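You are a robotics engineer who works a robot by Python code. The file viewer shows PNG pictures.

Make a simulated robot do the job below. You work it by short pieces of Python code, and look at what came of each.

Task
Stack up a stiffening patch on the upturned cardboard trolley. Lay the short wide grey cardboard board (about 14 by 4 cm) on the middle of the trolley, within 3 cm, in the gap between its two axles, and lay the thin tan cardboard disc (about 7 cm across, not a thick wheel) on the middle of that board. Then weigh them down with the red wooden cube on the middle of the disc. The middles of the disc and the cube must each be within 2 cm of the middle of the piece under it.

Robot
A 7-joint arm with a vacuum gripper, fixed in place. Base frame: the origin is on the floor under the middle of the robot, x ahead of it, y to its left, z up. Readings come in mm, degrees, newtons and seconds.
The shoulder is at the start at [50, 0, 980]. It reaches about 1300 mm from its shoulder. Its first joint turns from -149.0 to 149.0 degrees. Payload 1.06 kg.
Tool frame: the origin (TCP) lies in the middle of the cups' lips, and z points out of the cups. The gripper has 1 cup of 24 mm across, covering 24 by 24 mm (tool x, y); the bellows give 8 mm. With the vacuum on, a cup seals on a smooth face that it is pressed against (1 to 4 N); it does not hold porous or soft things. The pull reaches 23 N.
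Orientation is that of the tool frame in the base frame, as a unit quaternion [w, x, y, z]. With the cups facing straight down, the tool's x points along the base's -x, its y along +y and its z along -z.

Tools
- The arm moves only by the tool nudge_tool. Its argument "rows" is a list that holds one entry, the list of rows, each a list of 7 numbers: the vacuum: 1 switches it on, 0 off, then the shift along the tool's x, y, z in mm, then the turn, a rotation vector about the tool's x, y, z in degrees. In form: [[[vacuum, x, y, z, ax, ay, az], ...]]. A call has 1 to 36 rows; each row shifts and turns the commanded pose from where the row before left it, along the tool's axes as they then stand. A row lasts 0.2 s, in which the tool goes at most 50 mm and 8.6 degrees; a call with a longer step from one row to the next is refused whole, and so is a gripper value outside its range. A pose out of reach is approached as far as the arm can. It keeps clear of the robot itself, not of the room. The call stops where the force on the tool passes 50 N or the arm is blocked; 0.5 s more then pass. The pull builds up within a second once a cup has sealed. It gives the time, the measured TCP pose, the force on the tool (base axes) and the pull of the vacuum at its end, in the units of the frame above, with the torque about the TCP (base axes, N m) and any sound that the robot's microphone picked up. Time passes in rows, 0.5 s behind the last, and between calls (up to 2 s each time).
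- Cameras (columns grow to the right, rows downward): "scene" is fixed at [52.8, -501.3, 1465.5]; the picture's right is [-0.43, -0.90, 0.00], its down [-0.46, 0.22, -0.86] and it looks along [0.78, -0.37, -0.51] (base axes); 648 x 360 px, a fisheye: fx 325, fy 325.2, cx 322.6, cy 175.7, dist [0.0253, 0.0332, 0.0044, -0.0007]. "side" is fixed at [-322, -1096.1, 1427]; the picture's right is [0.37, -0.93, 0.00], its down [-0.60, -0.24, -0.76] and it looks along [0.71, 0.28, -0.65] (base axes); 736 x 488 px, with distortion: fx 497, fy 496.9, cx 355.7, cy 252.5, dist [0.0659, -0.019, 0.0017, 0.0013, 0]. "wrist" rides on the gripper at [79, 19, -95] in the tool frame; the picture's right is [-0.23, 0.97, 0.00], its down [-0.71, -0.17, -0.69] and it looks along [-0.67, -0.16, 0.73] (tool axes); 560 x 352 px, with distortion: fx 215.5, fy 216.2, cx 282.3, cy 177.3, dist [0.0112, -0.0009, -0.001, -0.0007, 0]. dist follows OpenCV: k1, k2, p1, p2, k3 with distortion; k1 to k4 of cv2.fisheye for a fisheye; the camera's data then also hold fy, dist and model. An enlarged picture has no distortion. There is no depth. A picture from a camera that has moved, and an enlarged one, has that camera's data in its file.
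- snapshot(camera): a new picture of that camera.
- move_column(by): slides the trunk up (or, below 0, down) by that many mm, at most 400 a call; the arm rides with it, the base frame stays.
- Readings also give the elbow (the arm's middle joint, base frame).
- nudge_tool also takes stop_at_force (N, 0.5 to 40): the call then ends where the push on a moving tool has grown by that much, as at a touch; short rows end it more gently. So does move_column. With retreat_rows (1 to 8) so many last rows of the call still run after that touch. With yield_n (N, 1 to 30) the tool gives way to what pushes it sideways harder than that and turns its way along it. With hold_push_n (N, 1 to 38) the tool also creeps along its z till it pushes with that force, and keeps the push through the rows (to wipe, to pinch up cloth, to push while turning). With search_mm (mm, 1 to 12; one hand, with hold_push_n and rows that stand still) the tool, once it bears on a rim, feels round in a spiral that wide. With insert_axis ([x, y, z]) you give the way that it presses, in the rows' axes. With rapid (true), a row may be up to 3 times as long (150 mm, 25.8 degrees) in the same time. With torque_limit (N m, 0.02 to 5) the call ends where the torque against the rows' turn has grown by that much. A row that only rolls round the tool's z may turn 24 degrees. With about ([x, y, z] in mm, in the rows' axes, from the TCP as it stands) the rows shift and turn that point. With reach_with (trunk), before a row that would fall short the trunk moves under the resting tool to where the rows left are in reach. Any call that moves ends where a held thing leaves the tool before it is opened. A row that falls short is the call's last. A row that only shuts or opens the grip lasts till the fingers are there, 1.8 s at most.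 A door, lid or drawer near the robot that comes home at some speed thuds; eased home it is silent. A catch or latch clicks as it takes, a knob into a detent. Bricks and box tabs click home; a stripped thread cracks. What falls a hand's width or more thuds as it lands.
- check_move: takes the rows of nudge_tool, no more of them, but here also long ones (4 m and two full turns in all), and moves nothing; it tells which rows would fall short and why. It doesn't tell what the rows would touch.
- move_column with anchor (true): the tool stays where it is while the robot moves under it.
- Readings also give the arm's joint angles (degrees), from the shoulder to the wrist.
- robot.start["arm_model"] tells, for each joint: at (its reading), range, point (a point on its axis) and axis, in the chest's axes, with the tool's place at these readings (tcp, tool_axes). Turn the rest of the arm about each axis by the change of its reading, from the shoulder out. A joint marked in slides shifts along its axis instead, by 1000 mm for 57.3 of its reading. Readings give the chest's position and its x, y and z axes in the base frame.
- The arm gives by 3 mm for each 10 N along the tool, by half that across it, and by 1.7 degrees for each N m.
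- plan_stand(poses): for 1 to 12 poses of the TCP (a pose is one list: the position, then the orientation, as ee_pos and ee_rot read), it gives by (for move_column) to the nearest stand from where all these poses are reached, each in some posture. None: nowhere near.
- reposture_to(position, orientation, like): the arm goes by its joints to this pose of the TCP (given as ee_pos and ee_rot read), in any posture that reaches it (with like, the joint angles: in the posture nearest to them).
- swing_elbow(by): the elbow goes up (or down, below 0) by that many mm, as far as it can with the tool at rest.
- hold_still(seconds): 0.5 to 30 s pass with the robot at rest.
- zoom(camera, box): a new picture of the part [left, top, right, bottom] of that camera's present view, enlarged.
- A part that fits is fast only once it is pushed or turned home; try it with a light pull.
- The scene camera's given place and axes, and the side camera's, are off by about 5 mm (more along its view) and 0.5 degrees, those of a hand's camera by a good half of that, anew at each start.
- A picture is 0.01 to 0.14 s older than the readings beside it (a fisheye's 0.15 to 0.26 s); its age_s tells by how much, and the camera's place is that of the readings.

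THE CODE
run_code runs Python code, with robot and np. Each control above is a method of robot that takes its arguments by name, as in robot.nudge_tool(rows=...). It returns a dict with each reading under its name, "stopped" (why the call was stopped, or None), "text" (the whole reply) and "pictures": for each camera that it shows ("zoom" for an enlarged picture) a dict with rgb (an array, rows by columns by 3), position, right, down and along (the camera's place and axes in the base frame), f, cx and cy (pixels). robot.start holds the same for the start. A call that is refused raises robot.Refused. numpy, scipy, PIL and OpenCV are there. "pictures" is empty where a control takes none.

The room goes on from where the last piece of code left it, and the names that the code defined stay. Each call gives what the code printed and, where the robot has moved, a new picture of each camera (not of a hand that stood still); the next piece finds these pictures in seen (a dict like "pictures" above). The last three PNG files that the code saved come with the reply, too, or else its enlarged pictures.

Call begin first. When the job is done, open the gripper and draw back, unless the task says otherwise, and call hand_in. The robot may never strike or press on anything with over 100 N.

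Request:
begin()

```text
The code runs in /workdir/runs/start0.
time: 0.0
ee_pos: [650.8, -318.6, 968.3]
ee_rot: [0.0, 0.0, 1.0, 0.001]
ft_force: [-0.6, 0.1, 0.0]
ft_torque: [0.02, -0.01, 0.01]
pull: 0.0
joint angles: [28.0, 104.9, 6.8, 6.1, 0.0, -104.9, -28.0]
elbow: [565.7, -275.9, 1135.4]
trunk travel left (down, up): [-475.0, 235.0]
chest position: [1.3, -0.3, 979.5]
chest axes: [[1.0, 0.0002, 0.0], [-0.0002, 1.0, 0.0], [0.0, 0.0, 1.0]]
at 0 s; pictures: scene, wrist, side
```

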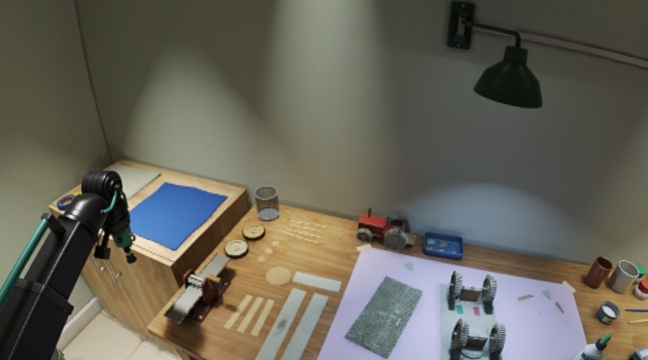

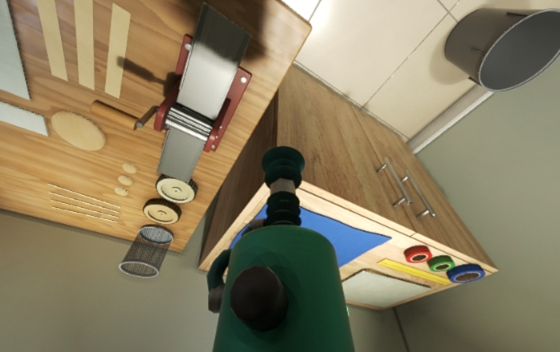

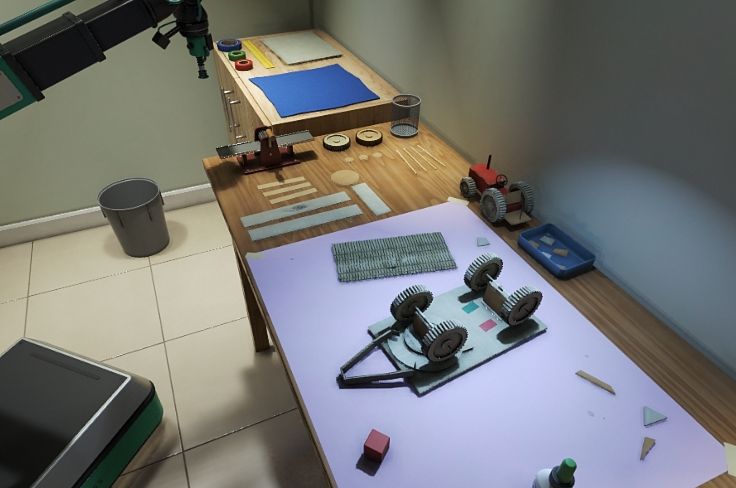

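```python
import json
def show(d):
    for k,v in d.items():
        if k=='pictures':
            for c,p in v.items():
                print(c,{kk:(vv if kk!='rgb' else vv.shape) for kk,vv in p.items()})
        else: print(k,v)
show(robot.start)
z1=robot.zoom(camera='side',box=[310,235,560,405])
z2=robot.zoom(camera='side',box=[220,110,460,260])
z3=robot.zoom(camera='scene',box=[400,240,560,360])
show(z1)
```

```text
stopped None
text time: 0.0
ee_pos: [650.8, -318.6, 968.3]
ee_rot: [0.0, 0.0, 1.0, 0.001]
ft_force: [-0.6, 0.1, 0.0]
ft_torque: [0.02, -0.01, 0.01]
pull: 0.0
joint angles: [28.0, 104.9, 6.8, 6.1, 0.0, -104.9, -28.0]
elbow: [565.7, -275.9, 1135.4]
trunk travel left (down, up): [-475.0, 235.0]
chest position: [1.3, -0.3, 979.5]
chest axes: [[1.0, 0.0002, 0.0], [-0.0002, 1.0, 0.0], [0.0, 0.0, 1.0]]
time 0.0
ee_pos [650.8, -318.6, 968.3]
ee_rot [0.0, 0.0, 1.0, 0.001]
ft_force [-0.6, 0.1, 0.0]
ft_torque [0.02, -0.01, 0.01]
pull 0.0
joint angles [28.0, 104.9, 6.8, 6.1, 0.0, -104.9, -28.0]
elbow [565.7, -275.9, 1135.4]
trunk travel left (down, up) [-475.0, 235.0]
chest position [1.3, -0.3, 979.5]
chest axes [[1.0, 0.0002, 0.0], [-0.0002, 1.0, 0.0], [0.0, 0.0, 1.0]]
scene {'position': array([  52.8, -501.3, 1465.5]), 'right': array([-0.4266, -0.9045,  0.    ]), 'down': array([-0.4636,  0.2186, -0.8586]), 'along': array([ 0.7766, -0.3663, -0.5126]), 'f': 325.0, 'cx': 322.6, 'cy': 175.7, 'fy': 325.2, 'dist': array([ 0.0253,  0.0332,  0.0044, -0.0007]), 'model': 'fisheye', 'age_s': 0.245, 'rgb': (360, 648, 3)}
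wrist {'position': array([ 572.3, -299. , 1061.9]), 'right': array([ 2.324e-01,  9.726e-01, -2.000e-04]), 'down': array([ 0.7087, -0.1693,  0.6849]), 'along': array([ 0.6662, -0.1593, -0.7286]), 'f': 215.5, 'cx': 282.3, 'cy': 177.3, 'fy': 216.2, 'dist': array([ 0.0112, -0.0009, -0.001 , -0.0007,  0.    ]), 'model': 'radial', 'age_s': 0.038, 'rgb': (352, 560, 3)}
side {'position': array([ -322. , -1096.1,  1427. ]), 'right': array([ 0.3654, -0.9309,  0.    ]), 'down': array([-0.6031, -0.2367, -0.7617]), 'along': array([ 0.709 ,  0.2783, -0.6479]), 'f': 497.0, 'cx': 355.7, 'cy': 252.5, 'fy': 496.9, 'dist': array([ 0.0659, -0.019 ,  0.0017,  0.0013,  0.    ]), 'model': 'radial', 'age_s': 0.036, 'rgb': (488, 736, 3)}
arm_model {'at': [28.0, 104.93, 6.78, 6.07, 0.0, -104.93, -28.01], 'range': [[-147.0, 147.0], [38.0, 138.0], [0.0, 18.0], [0.0, 18.0], [-164.0, 164.0], [-115.0, 115.0], [-172.0, 172.0]], 'point': [[50.0, 0.0, -129.9], [50.0, 0.0, 0.1], [458.1, -217.0, 123.3], [565.6, -274.1, 155.7], [565.6, -274.1, 155.7], [650.9, -319.5, 181.5], [650.9, -319.5, 116.5]], 'axis': [[0.0, 0.0, -1.0], [-0.4695, -0.8829, 0.0], [0.8532, -0.4536, 0.2576], [0.8532, -0.4536, 0.2576], [0.8532, -0.4536, 0.2576], [-0.4695, -0.8829, 0.0], [-0.0001, 0.0, -1.0]], 'slides': [False, False, True, True, False, False, False], 'tcp': [650.9, -319.5, -11.5], 'tool_axes': [[-1.0, -0.0002, 0.0001], [-0.0002, 1.0, 0.0], [-0.0001, 0.0, -1.0]]}
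stopped None
text 2.88 times; it has an f, cx and cy of its own
2.88 times; it has an f, cx and cy of its own 
zoom {'position': array([ -322. , -1096.1,  1427. ]), 'right': array([ 0.3654, -0.9309,  0.    ]), 'down': array([-0.6031, -0.2367, -0.7617]), 'along': array([ 0.709 ,  0.2783, -0.6479]), 'f': 1431.9, 'cx': 142.8, 'cy': 50.3, 'age_s': 0.036, 'rgb': (486, 736, 3)}
at 0 s; pictures: 002_zoom.png, 003_zoom.png, 004_zoom.png
```

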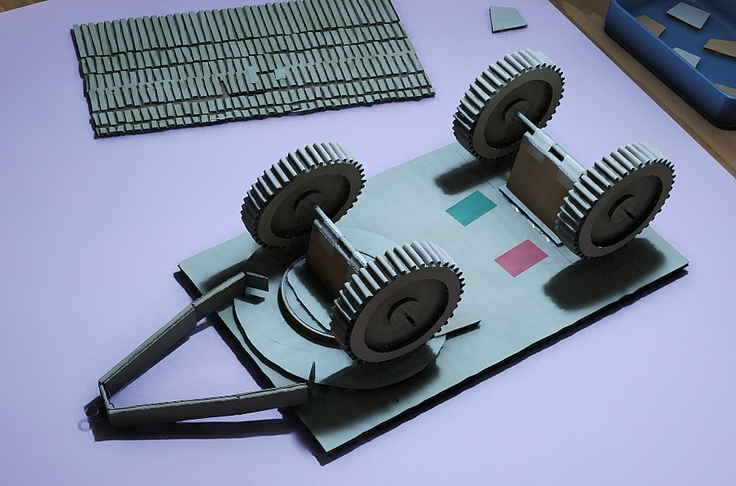

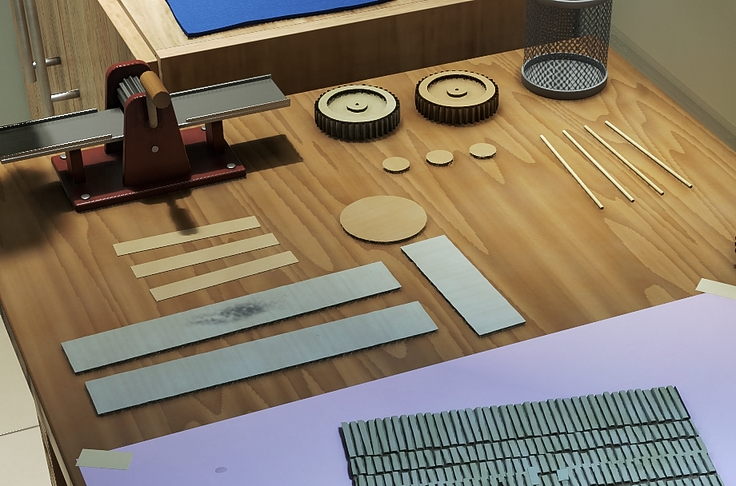

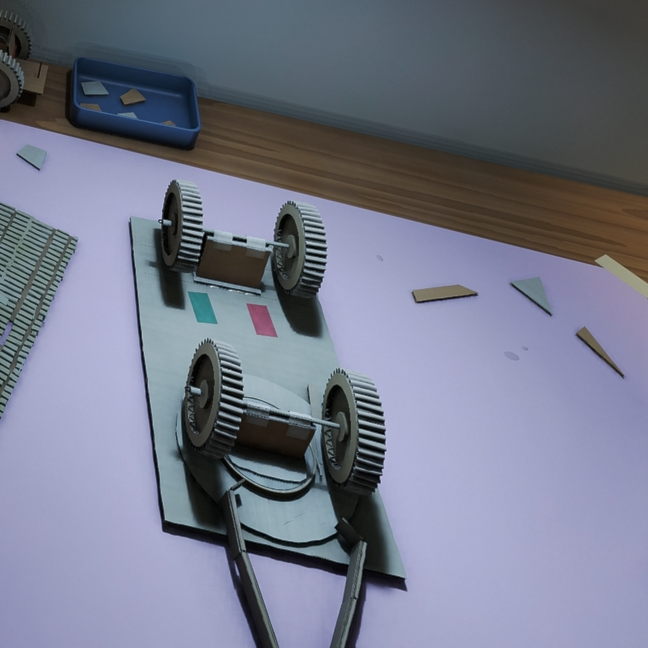

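```python
import cv2
from PIL import Image, ImageDraw
from scipy.spatial.transform import Rotation as Rot
np.set_printoptions(precision=2,suppress=True)
def P(z): return z['pictures']['zoom']
def ray(p,u,v):
    fx=p['f'];fy=p.get('fy',fx)
    K=np.array([[fx,0,p['cx']],[0,fy,p['cy']],[0,0,1.]])
    pt=np.array([[[u,v]]],float)
    if 'dist' in p and p['dist'] is not None:
        if p['model']=='fisheye': n=cv2.fisheye.undistortPoints(pt,K,np.array(p['dist'],float).reshape(4,1))[0,0]
        else: n=cv2.undistortPoints(pt,K,np.array(p['dist'],float))[0,0]
    else: n=np.array([(u-p['cx'])/fx,(v-p['cy'])/fy])
    d=n[0]*np.array(p['right'])+n[1]*np.array(p['down'])+np.array(p['along'])
    return np.array(p['position'],float),d/np.linalg.norm(d)
def onz(p,u,v,z):
    o,d=ray(p,u,v); return o+d*(z-o[2])/d[2]
def tri(*obs):
    A=np.zeros((3,3));b=np.zeros(3);rs=[]
    for p,u,v in obs:
        o,d=ray(p,u,v);M=np.eye(3)-np.outer(d,d);A+=M;b+=M@o;rs.append((o,M))
    x=np.linalg.solve(A,b)
    return x,[round(float(np.linalg.norm(M@(x-o))),1) for o,M in rs]
def proj(p,X):
    X=np.atleast_2d(np.array(X,float))-p['position']
    c=np.stack([X@p['right'],X@p['down'],X@p['along']],1)
    fx=p['f'];fy=p.get('fy',fx)
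    K=np.array([[fx,0,p['cx']],[0,fy,p['cy']],[0,0,1.]])
    if 'dist' in p:
        if p['model']=='fisheye': return cv2.fisheye.projectPoints(c[None],np.zeros(3),np.zeros(3),K,np.array(p['dist'],float).reshape(4,1))[0][0]
        return cv2.projectPoints(c,np.zeros(3),np.zeros(3),K,np.array(p['dist'],float))[0][:,0]
    return np.stack([c[:,0]/c[:,2]*fx+p['cx'],c[:,1]/c[:,2]*fy+p['cy']],1)
a,b,c=P(z1),P(z2),P(z3)
print('green',tri((a,470,208),(c,202,307)))
print('pink',tri((a,520,258),(c,261,320)))
print('corner near right',tri((a,326,452),(c,405,579)))
print('corner near left',tri((a,178,265),(c,164,521)))
print('tri scrap',tri((a,507,17),(c,31,156)))
z4=robot.zoom(camera='scene',box=[220,230,360,360])
z5=robot.zoom(camera='side',box=[320,390,450,487])
z6=robot.zoom(camera='wrist',box=[0,60,180,200])
```

```text
green (array([  346.37, -1056.63,   745.58]), [6.2, 6.2])
pink (array([  315.39, -1094.2 ,   745.19]), [6.5, 6.5])
corner near right (array([  135.25, -1019.52,   745.09]), [6.7, 6.7])
corner near left (array([ 233.47, -896.5 ,  743.8 ]), [6.4, 6.4])
tri scrap (array([  561.7 , -1041.55,   735.59]), [7.8, 7.8])
at 0 s; pictures: 005_zoom.png, 006_zoom.png, 007_zoom.png
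```

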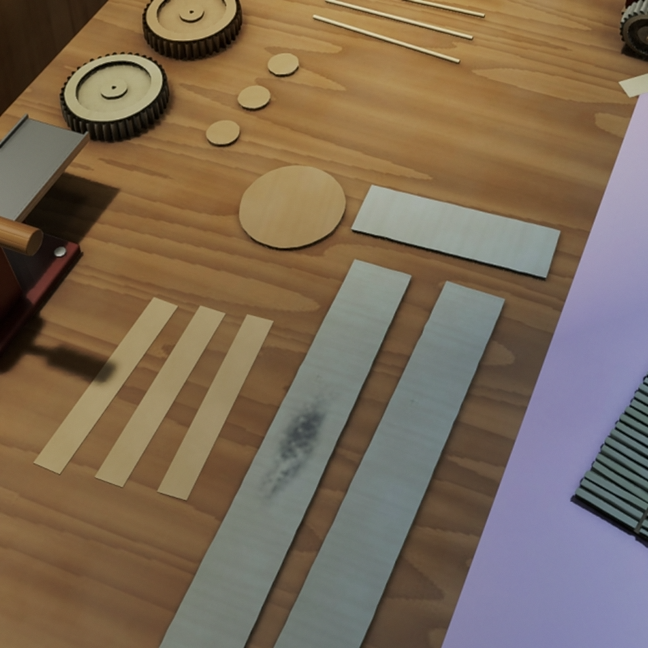

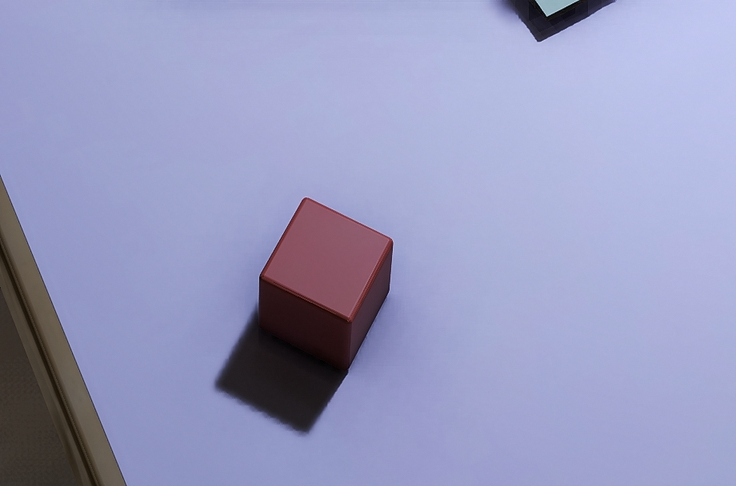

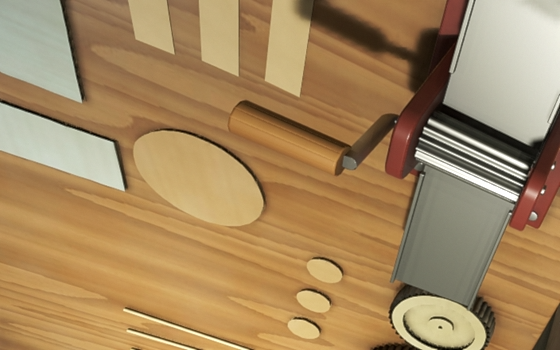

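```python
d,e,w=P(z4),P(z5),P(z6)
print('b1',tri((b,401,248),(d,352,229)),tri((b,401,248),(d,352,229),(w,118,141)))
print('b2',tri((b,444,235),(d,372,184)),tri((b,444,235),(d,372,184),(w,126,189)))
print('b3',tri((b,525,321),(d,560,230)))
print('b4',tri((b,479,335),(d,546,277)))
print('disc',tri((b,383,218),(d,292,206)),tri((b,383,218),(d,292,206),(w,199,178)), tri((b,383,218),(w,199,178)),tri((d,292,206),(w,199,178)))
for z in (735,740):
  print([onz(e,u,v,z) for u,v in [(260,322),(347,371),(390,290)]])
print(onz(e,326,258,770))
for u,v in [(178,265),(326,452),(688,263),(470,140)]: print(onz(a,u,v,745))
for u,v in [(164,521),(405,579),(130,217)]: print(onz(c,u,v,745))
q=[0,0,1,0]
for pos in ([680,-680,740],[680,-580,740],[300,-1050,745],[20,-1050,770],[300,-1050,950]):
    print(pos,robot.plan_stand(poses=[pos+q])['text'])
```

```text
b1 (array([ 661.19, -692.77,  735.43]), [5.8, 5.8]) (array([ 648.31, -694.69,  747.08]), [7.0, 8.4, 3.3])
b2 (array([ 691.65, -719.38,  736.35]), [5.5, 5.5]) (array([ 677.42, -720.99,  748.54]), [7.0, 8.4, 3.5])
b3 (array([ 597.31, -821.08,  737.94]), [5.8, 5.8])
b4 (array([ 567.01, -794.27,  738.13]), [5.9, 5.9])
disc (array([ 697.86, -661.66,  735.84]), [5.9, 5.9]) (array([ 681.56, -664.57,  749.76]), [7.6, 9.2, 3.8]) (array([ 681.38, -671.09,  750.25]), [2.6, 2.6]) (array([ 673.79, -654.5 ,  759.09]), [2.6, 2.6])
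[array([  21.88, -973.66,  735.  ]), array([   17.32, -1001.43,   735.  ]), array([   44.54, -1004.99,   735.  ])]
[array([  19.4 , -974.54,  740.  ]), array([   14.87, -1002.11,   740.  ]), array([   41.89, -1005.65,   740.  ])]
[  28.43 -990.22  770.  ]
[ 239.59 -899.29  745.  ]
[  142.3  -1022.65   745.  ]
[  357.75 -1195.84   745.  ]
[  417.94 -1046.34   745.  ]
[ 227.77 -890.99  745.  ]
[  130.   -1013.99   745.  ]
[  442.57 -1064.6    745.  ]
[680, -680, 740] by: 0.0
[680, -580, 740] by: 0.0
[300, -1050, 745] by: None
[20, -1050, 770] by: None
[300, -1050, 950] by: None
at 0 s; pictures: scene, wrist, side
```

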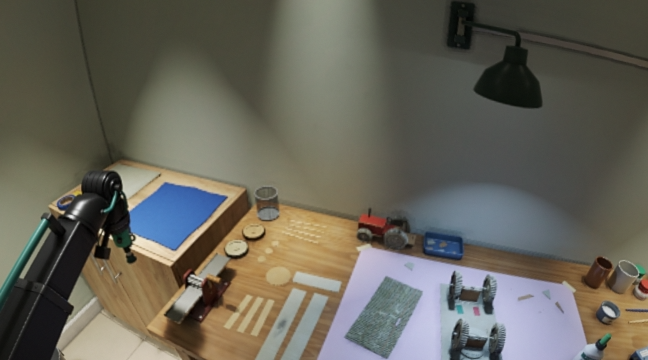

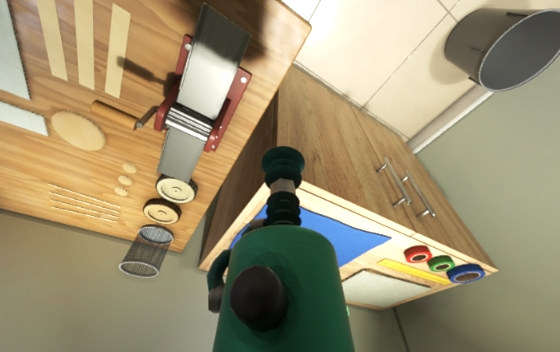

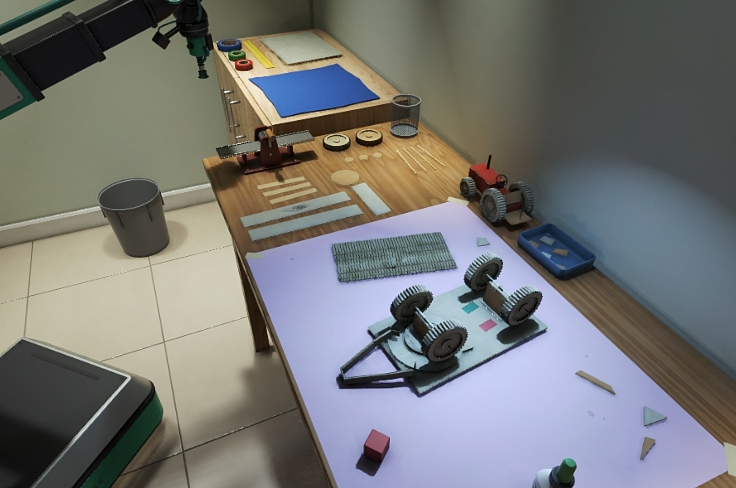

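```python
S={'last':robot.start,'vac':0}
def q2R(q): return Rot.from_quat([q[1],q[2],q[3],q[0]])
def R2q(R):
    x,y,z,w=R.as_quat(); return [float(w),float(x),float(y),float(z)]
def down(yaw):  # yaw about base z, applied to the start's orientation
    return Rot.from_euler('z',yaw,degrees=True)*q2R([0,0,1,0])
def cur():
    r=S['last']; return np.array(r['ee_pos'],float),q2R(r['ee_rot'])
def mkrows(p0,R0,p1,R1,vac,step=40,astep=7):
    p1=np.array(p1,float)
    rv=(R0.inv()*R1).as_rotvec()
    n=int(max(1,np.ceil(np.linalg.norm(p1-p0)/step),np.ceil(np.degrees(np.linalg.norm(rv))/astep)))
    rows=[]
    for i in range(n):
        Ri=R0*Rot.from_rotvec(rv*i/n)
        dl=Ri.inv().apply((p1-p0)/n)
        rows.append([vac]+[float(x) for x in dl]+[float(x) for x in np.degrees(rv/n)])
    return rows
def brief(r):
    R=q2R(r['ee_rot']).as_matrix()
    print('t',r['time'],'pos',r['ee_pos'],'yaw %.1f'%np.degrees(np.arctan2(-R[1,0],-R[0,0])),'zax',R[:,2].round(3).tolist(),'F',r['ft_force'],'pull',r['pull'],'j',r['joint angles'],'stopped',r['stopped'],{k:v for k,v in r.items() if k not in robot.start})
def nudge(rows,**k):
    r=robot.nudge_tool(rows=[rows],**k); S['last']=r; brief(r); return r
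def goto(p,R=None,step=40,astep=7,**k):
    p0,R0=cur()
    if R is None: R=R0
    rows=mkrows(p0,R0,p,R,S['vac'],step,astep)
    while rows:
        r=nudge(rows[:36],**k); rows=rows[36:]
        if r['stopped']: break
    return r
def check(p,R):
    p0,R0=cur()
    return robot.check_move(rows=[mkrows(p0,R0,p,R,S['vac'],60,10)])['text']
for pos,yaw in (([300,-1050,760],-77),([290,-1030,760],-77),([280,-1010,760],-77),([270,-990,760],-77),([28,-990,775],-90),([28,-970,775],-90)):
    print(pos,robot.plan_stand(poses=[pos+R2q(down(yaw))])['text'])
    print(check(pos,down(yaw)))
```

```text
[300, -1050, 760] by: None
every row is in reach
[290, -1030, 760] by: None
every row is in reach
[280, -1010, 760] by: 0.0
every row is in reach
[270, -990, 760] by: 0.0
every row is in reach
[28, -990, 775] by: 0.0
every row is in reach
[28, -970, 775] by: 0.0
every row is in reach
at 0 s; pictures: scene, wrist, side
```

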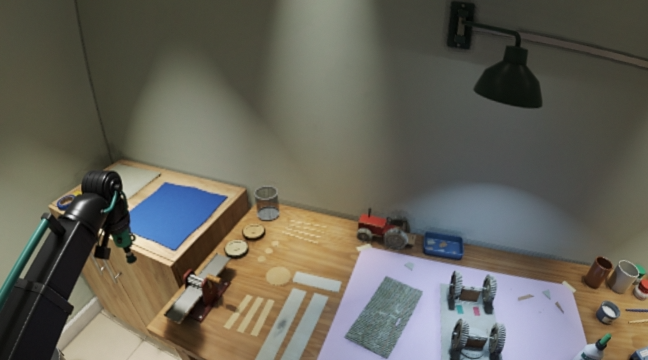

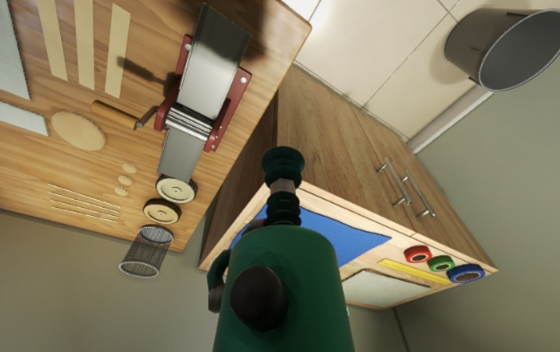

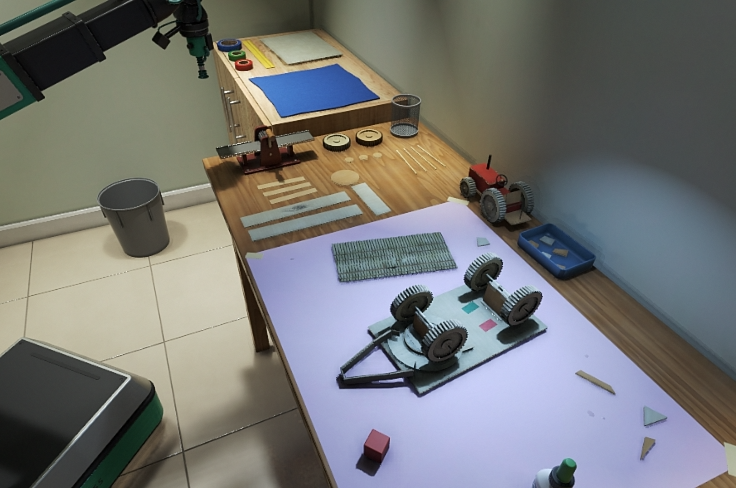

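```python
sc=robot.start['pictures']['scene']
for z in (1150,1200,1250,1300): print('lamp',onz(sc,507,100,z))
goto([600,-700,960],down(-40))
goto([640,-720,880],down(-40))
```

```text
lamp [  739.58 -1601.8   1150.  ]
lamp [  630.74 -1427.4   1200.  ]
lamp [  521.9  -1252.99  1250.  ]
lamp [  413.06 -1078.58  1300.  ]
t 2.5 pos [602.2, -702.8, 961.8] yaw -39.9 zax [0.004, 0.001, -1.0] F [0.5, -0.2, -0.9] pull 0.1 j [51.9, 101.1, 12.6, 12.0, 0.2, -100.9, -12.0] stopped None {"joints allow a turn about the tool's z of": [180.0, -160.0]}
t 3.6 pos [638.7, -717.6, 879.6] yaw -40.2 zax [-0.004, 0.001, -1.0] F [0.9, 0.3, 0.9] pull 0.0 j [50.6, 95.7, 13.3, 12.7, -0.2, -95.9, -10.3] stopped None {"joints allow a turn about the tool's z of": [180.0, -160.0]}
at 4 s; pictures: scene, wrist, side
```

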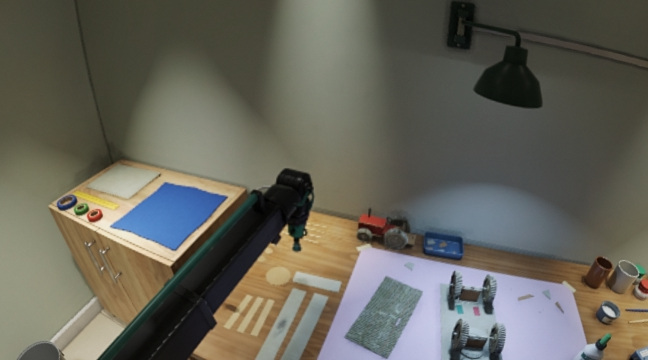

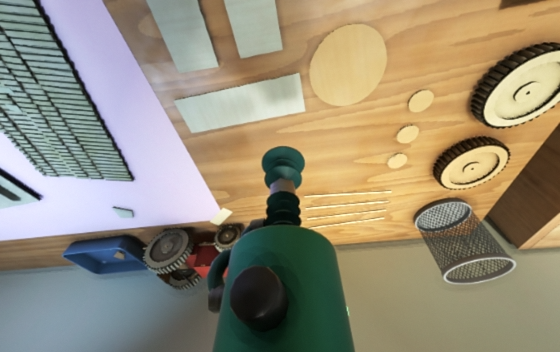

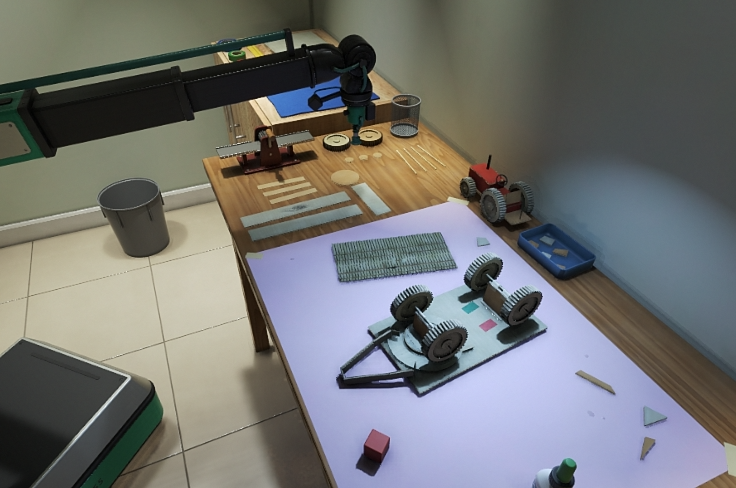

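```python
def hold(s=0.6):
    r=robot.hold_still(seconds=s); S['last']=r; brief(r); return r
hold(1)
w1=P(robot.zoom(camera='wrist',box=[160,10,400,160]))
print({k:v for k,v in w1.items() if k!='rgb'},w1['rgb'].shape)
```

```text
t 4.6 pos [638.7, -718.0, 879.8] yaw -40.2 zax [-0.004, 0.001, -1.0] F [1.0, 0.2, 0.7] pull 0.1 j [50.6, 95.7, 13.3, 12.7, -0.1, -95.8, -10.3] stopped None {'mean force': [-0.11, -0.2, 0.26]}
{'position': array([ 592.4, -651.9,  974. ]), 'right': array([ 0.81,  0.59, -0.  ]), 'down': array([ 0.43, -0.59,  0.68]), 'along': array([ 0.4 , -0.55, -0.73]), 'f': 504.6, 'cx': 284.9, 'cy': 388.5, 'age_s': 0.051} (350, 560, 3)
at 5 s; pictures: scene, wrist, side, 031_zoom.png
```

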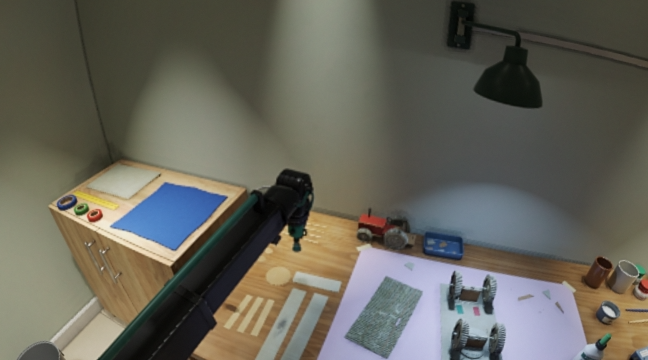

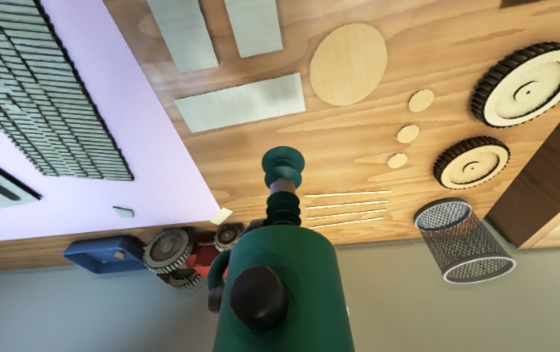

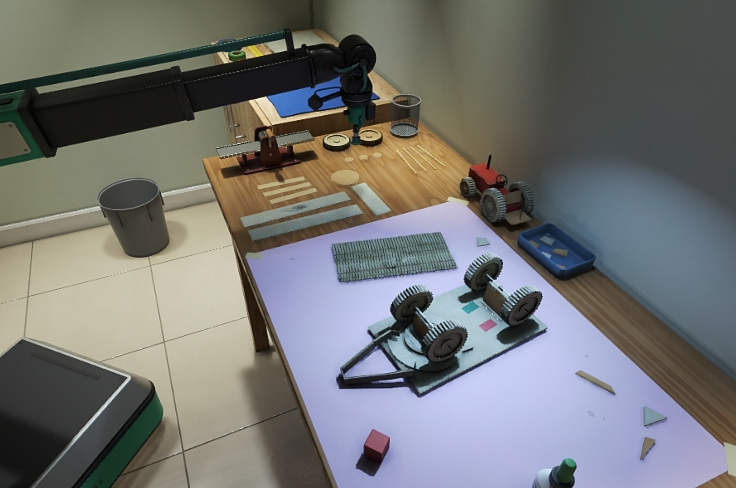

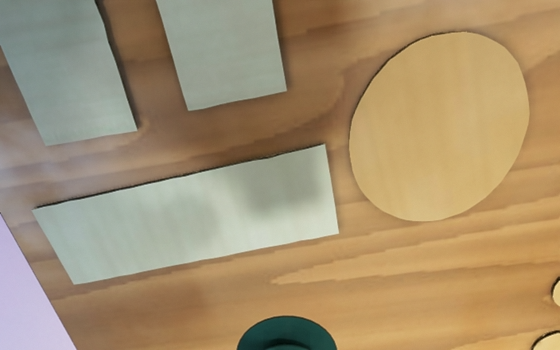

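```python
bc=[(325,144),(339,234),(74,284),(33,209)]
print(tri((w1,325,144),(w,118,141)),tri((w1,339,234),(w,126,189)))
for i,(uv,s_,d_) in enumerate(zip(bc,[(401,248),(444,235),(525,321),(479,335)],[(352,229),(372,184),(560,230),(546,277)])):
    print(tri((w1,*uv),(b,*s_)),tri((w1,*uv),(d,*d_)))
for z in (745,750,755):
    C=np.array([onz(w1,u,v,z) for u,v in bc]); print(z,C.mean(0),[round(np.linalg.norm(C[i]-C[(i+1)%4]),1) for i in range(4)],np.degrees(np.arctan2(*((C[0]+C[1]-C[2]-C[3])[[1,0]]))))
def circfit(pts):
    pts=np.array(pts)[:,:2];A=np.c_[2*pts,np.ones(len(pts))];s=np.linalg.lstsq(A,(pts**2).sum(1),rcond=None)[0]
    r=np.sqrt(s[2]+s[0]**2+s[1]**2);return s[:2],r,np.abs(np.linalg.norm(pts-s[:2],axis=1)-r).max()
rim=[(462,32),(505,47),(528,100),(510,162),(470,206),(424,221),(372,202),(350,143),(372,80),(415,41)]
for z in (745,750,755): print(circfit([onz(w1,u,v,z) for u,v in rim]))
goto([560,-760,940],down(-45))
goto([300,-1020,930],down(-70))
hold(0.6)
```

```text
(array([ 646.95, -699.68,  746.2 ]), [0.3, 0.3]) (array([ 676.8 , -726.71,  747.59]), [1.1, 1.1])
(array([ 647.52, -700.54,  749.93]), [1.9, 1.9]) (array([ 648.09, -693.64,  743.79]), [6.4, 6.4])
(array([ 677.8 , -726.99,  750.53]), [1.3, 1.3]) (array([ 675.67, -718.88,  750.17]), [6.8, 6.8])
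(array([ 586.32, -826.97,  751.39]), [1.2, 1.2]) (array([ 583.73, -816.05,  754.16]), [6.3, 6.3])
(array([ 557.2 , -800.17,  750.99]), [1.4, 1.4]) (array([ 555.47, -791.41,  751.12]), [6.3, 6.3])
745 [ 616.89 -765.27  745.  ] [np.float64(41.9), np.float64(139.1), np.float64(41.0), np.float64(137.9)] 47.944445125551916
750 [ 616.36 -762.8   750.  ] [np.float64(41.0), np.float64(136.0), np.float64(40.1), np.float64(134.9)] 47.94444512555195
755 [ 615.82 -760.32  755.  ] [np.float64(40.1), np.float64(133.0), np.float64(39.2), np.float64(131.9)] 47.944445125551916
(array([ 683.86, -669.9 ]), np.float64(36.771704331932234), np.float64(1.056759108319632))
(array([ 681.86, -669.51]), np.float64(35.96882869150348), np.float64(1.0336857653492189))
(array([ 679.87, -669.11]), np.float64(35.16595305106711), np.float64(1.0106124223684603))
t 5.6 pos [558.4, -758.7, 939.8] yaw -44.8 zax [-0.002, 0.001, -1.0] F [0.4, 0.1, 1.0] pull 0.0 j [56.2, 99.5, 13.1, 12.5, 0.0, -99.6, -11.3] stopped None {"joints allow a turn about the tool's z of": [180.0, -160.0]}
t 8.0 pos [300.0, -1023.6, 930.9] yaw -69.8 zax [0.003, 0.0, -1.0] F [-0.1, 1.0, -0.3] pull 0.0 j [76.3, 97.8, 17.0, 16.4, 0.2, -97.8, -6.4] stopped None {"joints allow a turn about the tool's z of": [170.0, -160.0]}
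t 8.6 pos [300.2, -1023.4, 930.8] yaw -69.8 zax [0.003, 0.0, -1.0] F [0.0, 0.7, 0.1] pull 0.1 j [76.2, 97.8, 17.0, 16.4, 0.1, -97.7, -6.4] stopped None {'mean force': [-0.09, -0.47, 0.13]}
at 9 s; pictures: scene, wrist, side
```

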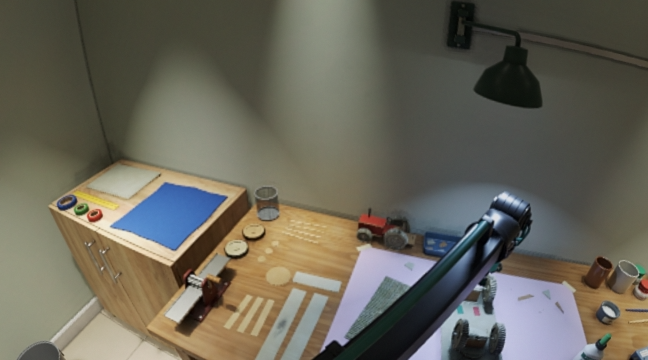

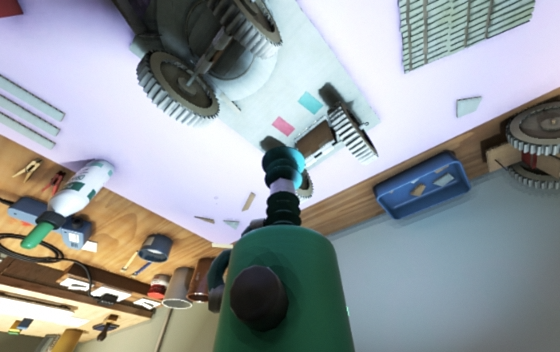

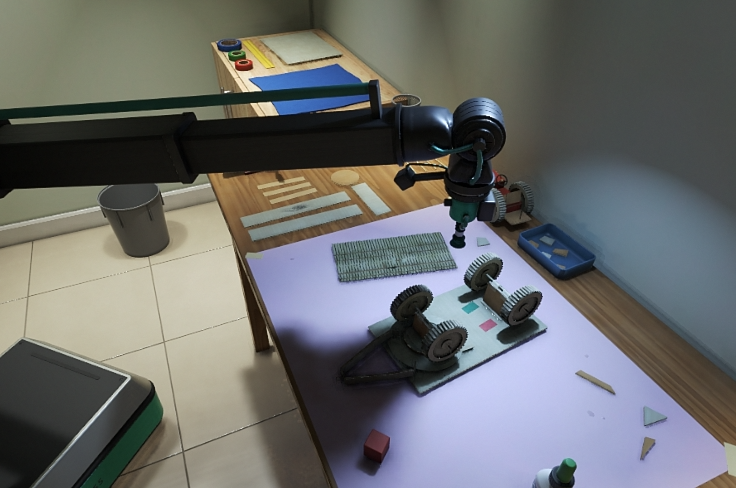

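```python
t1=P(robot.zoom(camera='wrist',box=[120,0,400,180]))
t1full=seen['wrist']
goto([280,-1040,950],down(-115)); hold(0.6)
t2full=robot.snapshot(camera='wrist')['pictures']['wrist']
t2=P(robot.zoom(camera='wrist',box=[130,0,450,200]))
```

```text
t 10.5 pos [279.6, -1039.0, 949.5] yaw -115.5 zax [-0.001, -0.006, -1.0] F [0.1, -0.7, 0.5] pull 0.0 j [77.5, 98.7, 17.3, 16.8, -0.3, -98.4, 37.9] stopped None {"joints allow a turn about the tool's z of": [130.0, -210.0]}
t 11.1 pos [279.7, -1038.9, 949.4] yaw -115.4 zax [-0.001, -0.006, -1.0] F [0.3, 0.6, -0.7] pull 0.0 j [77.5, 98.7, 17.3, 16.8, -0.3, -98.4, 37.8] stopped None {'mean force': [0.1, 0.01, 0.01]}
at 11 s; pictures: scene, wrist, side, 037_zoom.png, 041_zoom.png
```

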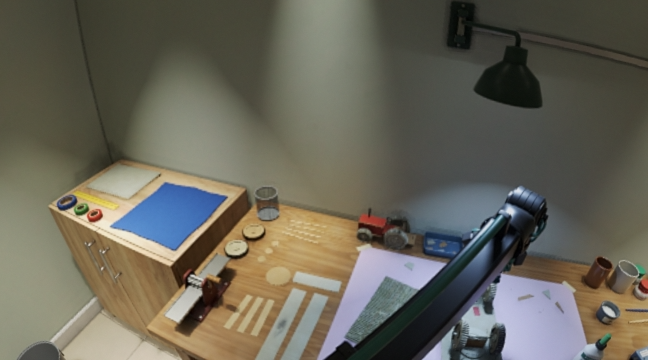

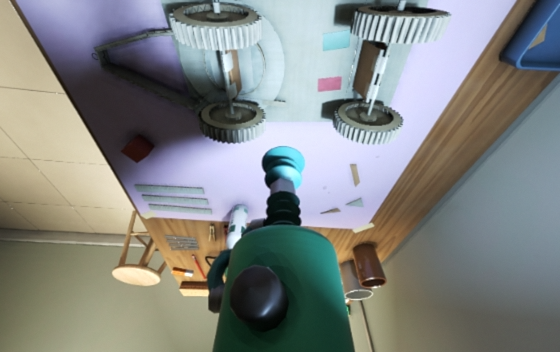

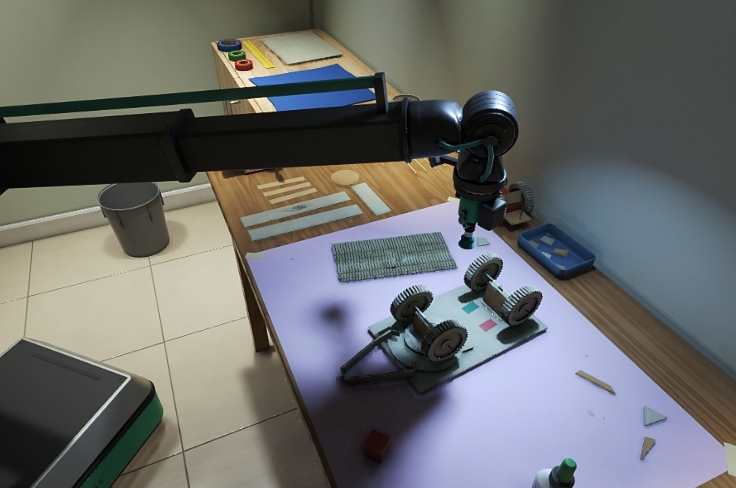

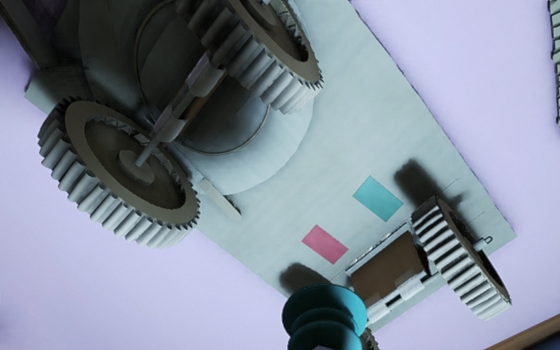

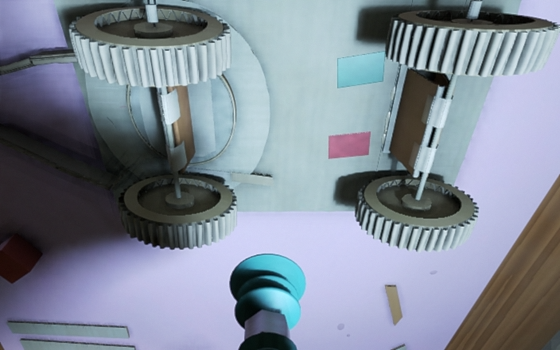

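```python
print('green',tri((t1,378,198),(t2,360,70)),tri((t1,378,198),(t2,360,70),(a,470,208)))
print('pink',tri((t1,325,244),(t2,349,145)),tri((t1,325,244),(t2,349,145),(a,520,258)))
goto([325,-985,950],down(-115)); hold(0.6)
t3full=robot.snapshot(camera='wrist')['pictures']['wrist']
t3=P(robot.zoom(camera='wrist',box=[130,0,450,200]))
def ortho(p,cx,cy,z,half=220,s=2.0,name=None,grid=20):
    n=int(2*half*s)
    xs=cx-half+(np.arange(n)+.5)/s; ys=cy+half-(np.arange(n)+.5)/s
    X,Y=np.meshgrid(xs,ys)
    pts=np.stack([X.ravel(),Y.ravel(),np.full(X.size,float(z))],1)
    uv=proj(p,pts).reshape(n,n,2).astype(np.float32)
    im=cv2.remap(np.ascontiguousarray(p['rgb']),uv[...,0],uv[...,1],cv2.INTER_CUBIC)
    I=Image.fromarray(im);D=ImageDraw.Draw(I)
    if grid:
        for x in range(int(np.ceil((cx-half)/grid))*grid,int(cx+half),grid):
            for y in range(int(np.ceil((cy-half)/grid))*grid,int(cy+half),grid):
                u=(x-cx+half)*s;v=(cy+half-y)*s
                D.point([(u,v),(u+1,v),(u,v+1),(u-1,v),(u,v-1)],fill=(255,255,0))
            D.text(((x-cx+half)*s-8,0),str(x),fill=(255,0,0))
        for y in range(int(np.ceil((cy-half)/grid))*grid,int(cy+half),grid):
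            D.text((0,(cy+half-y)*s-5),str(y),fill=(255,0,0))
    if name: I.save(name)
    return I
ortho(t3,280,-1040,758,name='o3.png'); ortho(a,280,-1040,758,name='oa.png')
Image.fromarray(t3['rgb']).resize((1120,700),Image.BICUBIC).save('t3.png')
```

```text
green (array([  343.68, -1061.3 ,   744.17]), [0.2, 0.2]) (array([  343.01, -1058.33,   754.97]), [1.9, 0.5, 2.0])
pink (array([  312.16, -1100.52,   743.62]), [0.4, 0.4]) (array([  312.6 , -1095.9 ,   754.71]), [1.9, 0.7, 1.8])
t 12.0 pos [326.2, -983.1, 951.8] yaw -114.9 zax [-0.001, 0.002, -1.0] F [-1.1, 0.3, -0.4] pull 0.0 j [74.3, 99.1, 16.1, 15.6, 0.0, -99.2, 40.6] stopped None {"joints allow a turn about the tool's z of": [130.0, -210.0]}
t 12.6 pos [326.3, -983.4, 951.7] yaw -114.9 zax [0.002, 0.001, -1.0] F [1.1, -1.0, -0.4] pull 0.1 j [74.3, 99.1, 16.1, 15.6, 0.1, -99.2, 40.6] stopped None {'mean force': [-0.27, -0.05, -0.09]}
at 13 s; pictures: scene, wrist, side, o3.png, oa.png, t3.png
```

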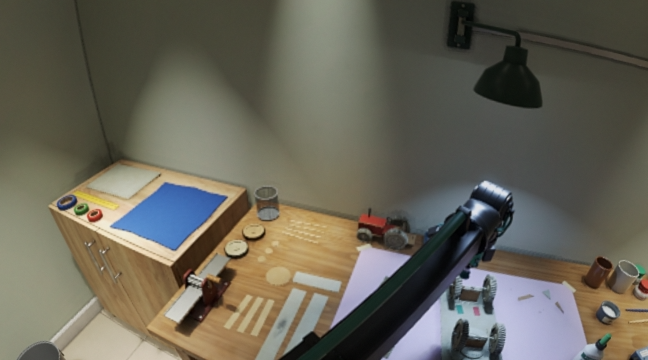

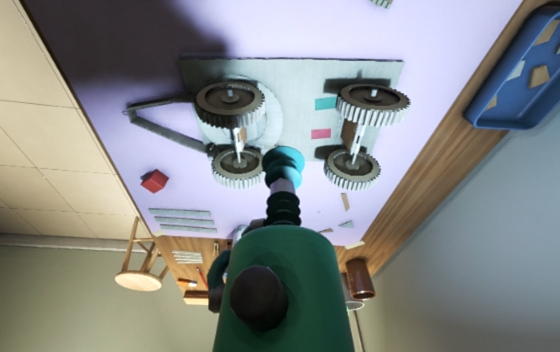

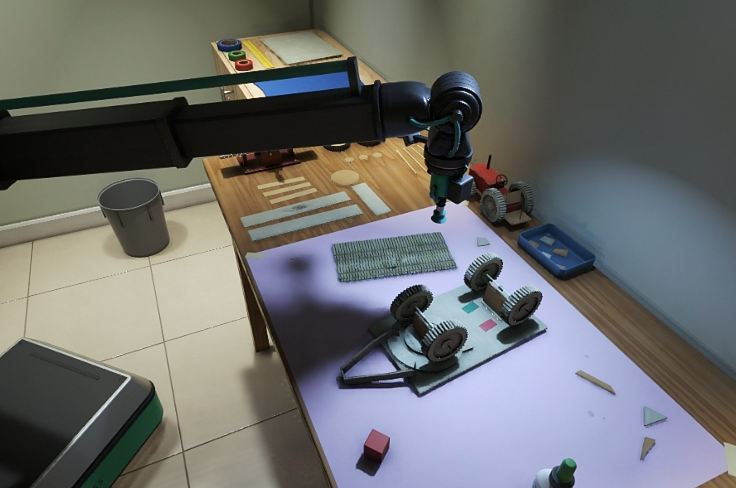

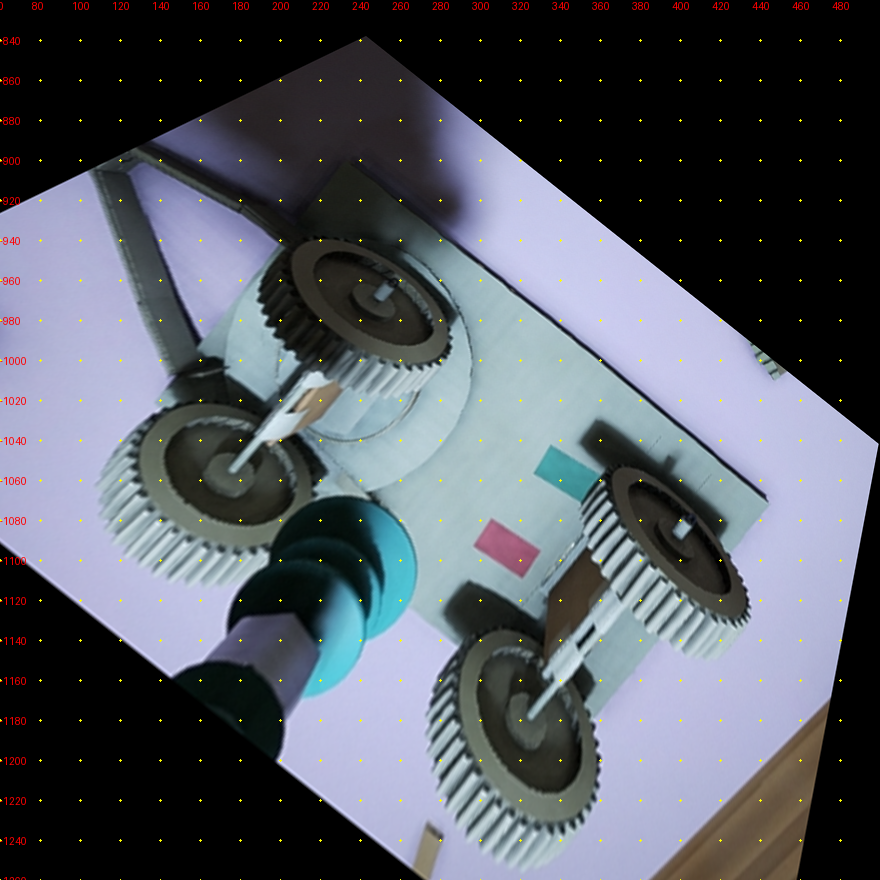

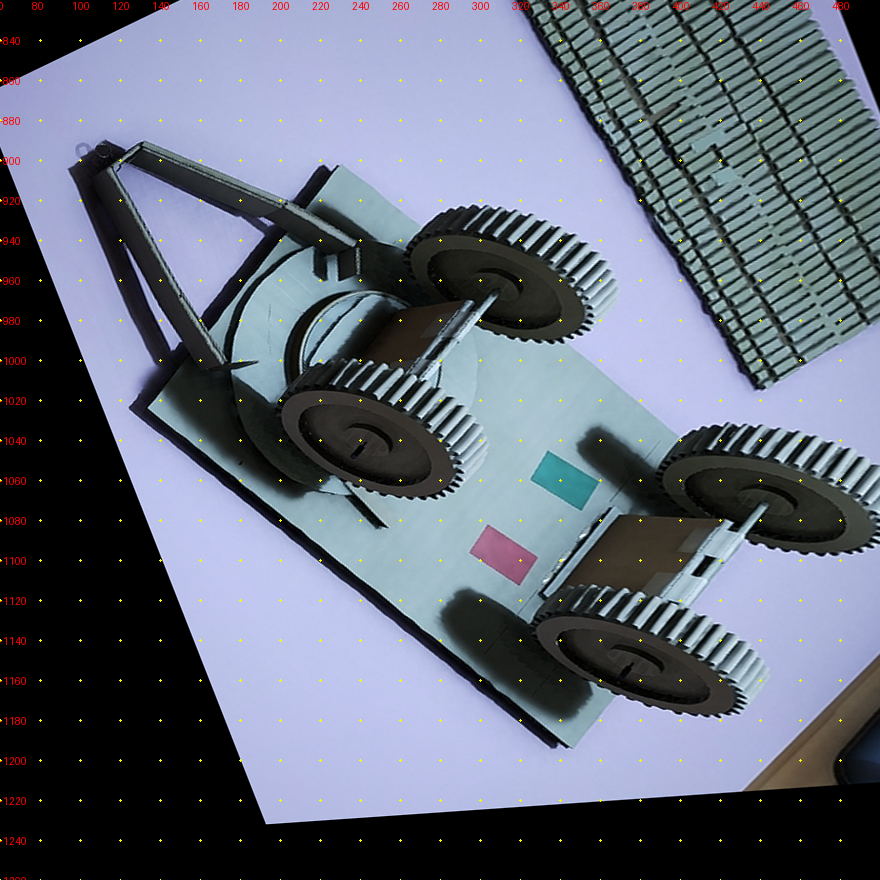

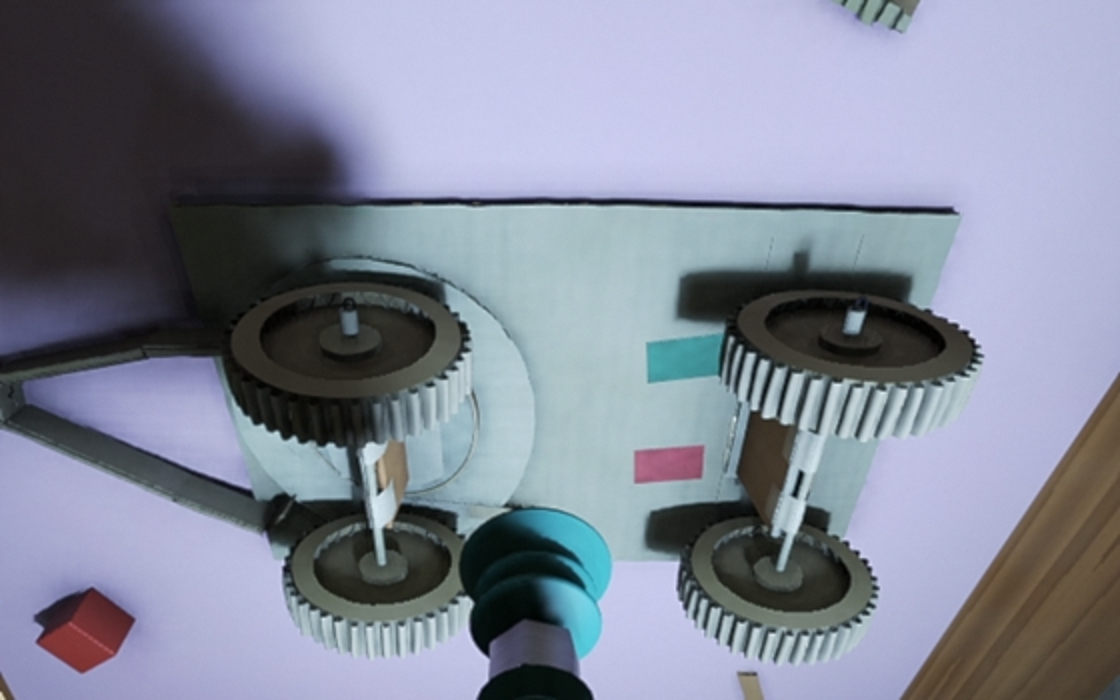

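```python
print('axle ends')
print('FL',tri((t3,349/2,303/2),(t2,151,3)))
print('rear-left tip',tri((t3,860/2,303/2),(t1,489,240)))
print('RR hub',tri((t3,780/2,570/2),(t2,418,197)))
print('FR hub',tri((t3,381/2,564/2),(t2,178,197),(t1,138,165)))
print('corner RL',tri((t3,959/2,214/2),(t1,515,237)))
print('pink',tri((t3,669/2,464/2),(t2,349,145),(t1,325,244)))
g=P(robot.zoom(camera='side',box=[370,70,520,240]))
g2=P(robot.zoom(camera='side',box=[385,280,505,370]))
g3=P(robot.zoom(camera='wrist',box=[230,50,370,180]))
```

```text
axle ends
FL (array([ 276.4 , -954.27,  804.69]), [0.6, 0.6])
rear-left tip (array([  401.17, -1053.46,   803.85]), [0.4, 0.4])
RR hub (array([  335.28, -1127.07,   815.14]), [0.4, 0.4])
FR hub (array([  209.72, -1031.73,   806.68]), [0.9, 0.6, 0.6])
corner RL (array([  446.73, -1077.19,   747.56]), [0.1, 0.1])
pink (array([  312.21, -1098.18,   749.78]), [1.3, 0.8, 1.0])
at 13 s; pictures: 048_zoom.png, 049_zoom.png, 050_zoom.png
```

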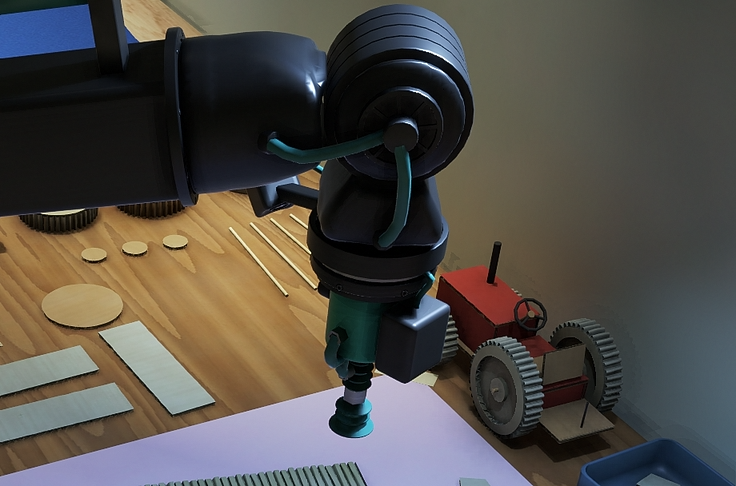

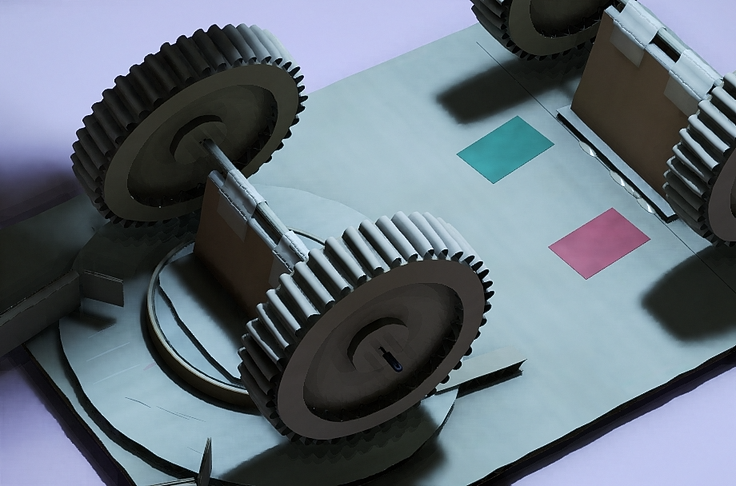

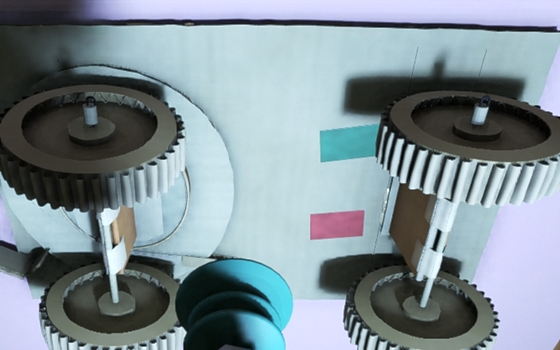

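```python
goto([560,-790,930],down(-130))
goto([616.4,-762.8,830],down(-132)); hold(0.6)
w2full=robot.snapshot(camera='wrist')['pictures']['wrist']
w2=P(robot.zoom(camera='wrist',box=[170,0,400,200]))
print(w2['rgb'].shape)
```

```text
t 14.6 pos [560.4, -789.8, 930.2] yaw -130.0 zax [-0.004, 0.0, -1.0] F [-0.2, -0.2, -0.4] pull 0.1 j [57.1, 98.7, 13.8, 13.3, -0.3, -98.9, 72.9] stopped None {"joints allow a turn about the tool's z of": [100.0, -240.0]}
t 15.7 pos [613.8, -762.8, 829.5] yaw -132.1 zax [0.001, -0.002, -1.0] F [-0.7, -0.1, -0.5] pull 0.1 j [53.5, 92.6, 13.7, 13.2, -0.1, -92.4, 78.6] stopped None {"joints allow a turn about the tool's z of": [90.0, -250.0]}
t 16.3 pos [613.6, -763.1, 829.8] yaw -132.1 zax [0.003, -0.003, -1.0] F [-0.1, -0.2, -1.0] pull 0.1 j [53.5, 92.6, 13.7, 13.2, 0.0, -92.4, 78.6] stopped None {'mean force': [0.16, 0.09, 0.29]}
(350, 560, 3)
at 16 s; pictures: scene, wrist, side, 055_zoom.png
```

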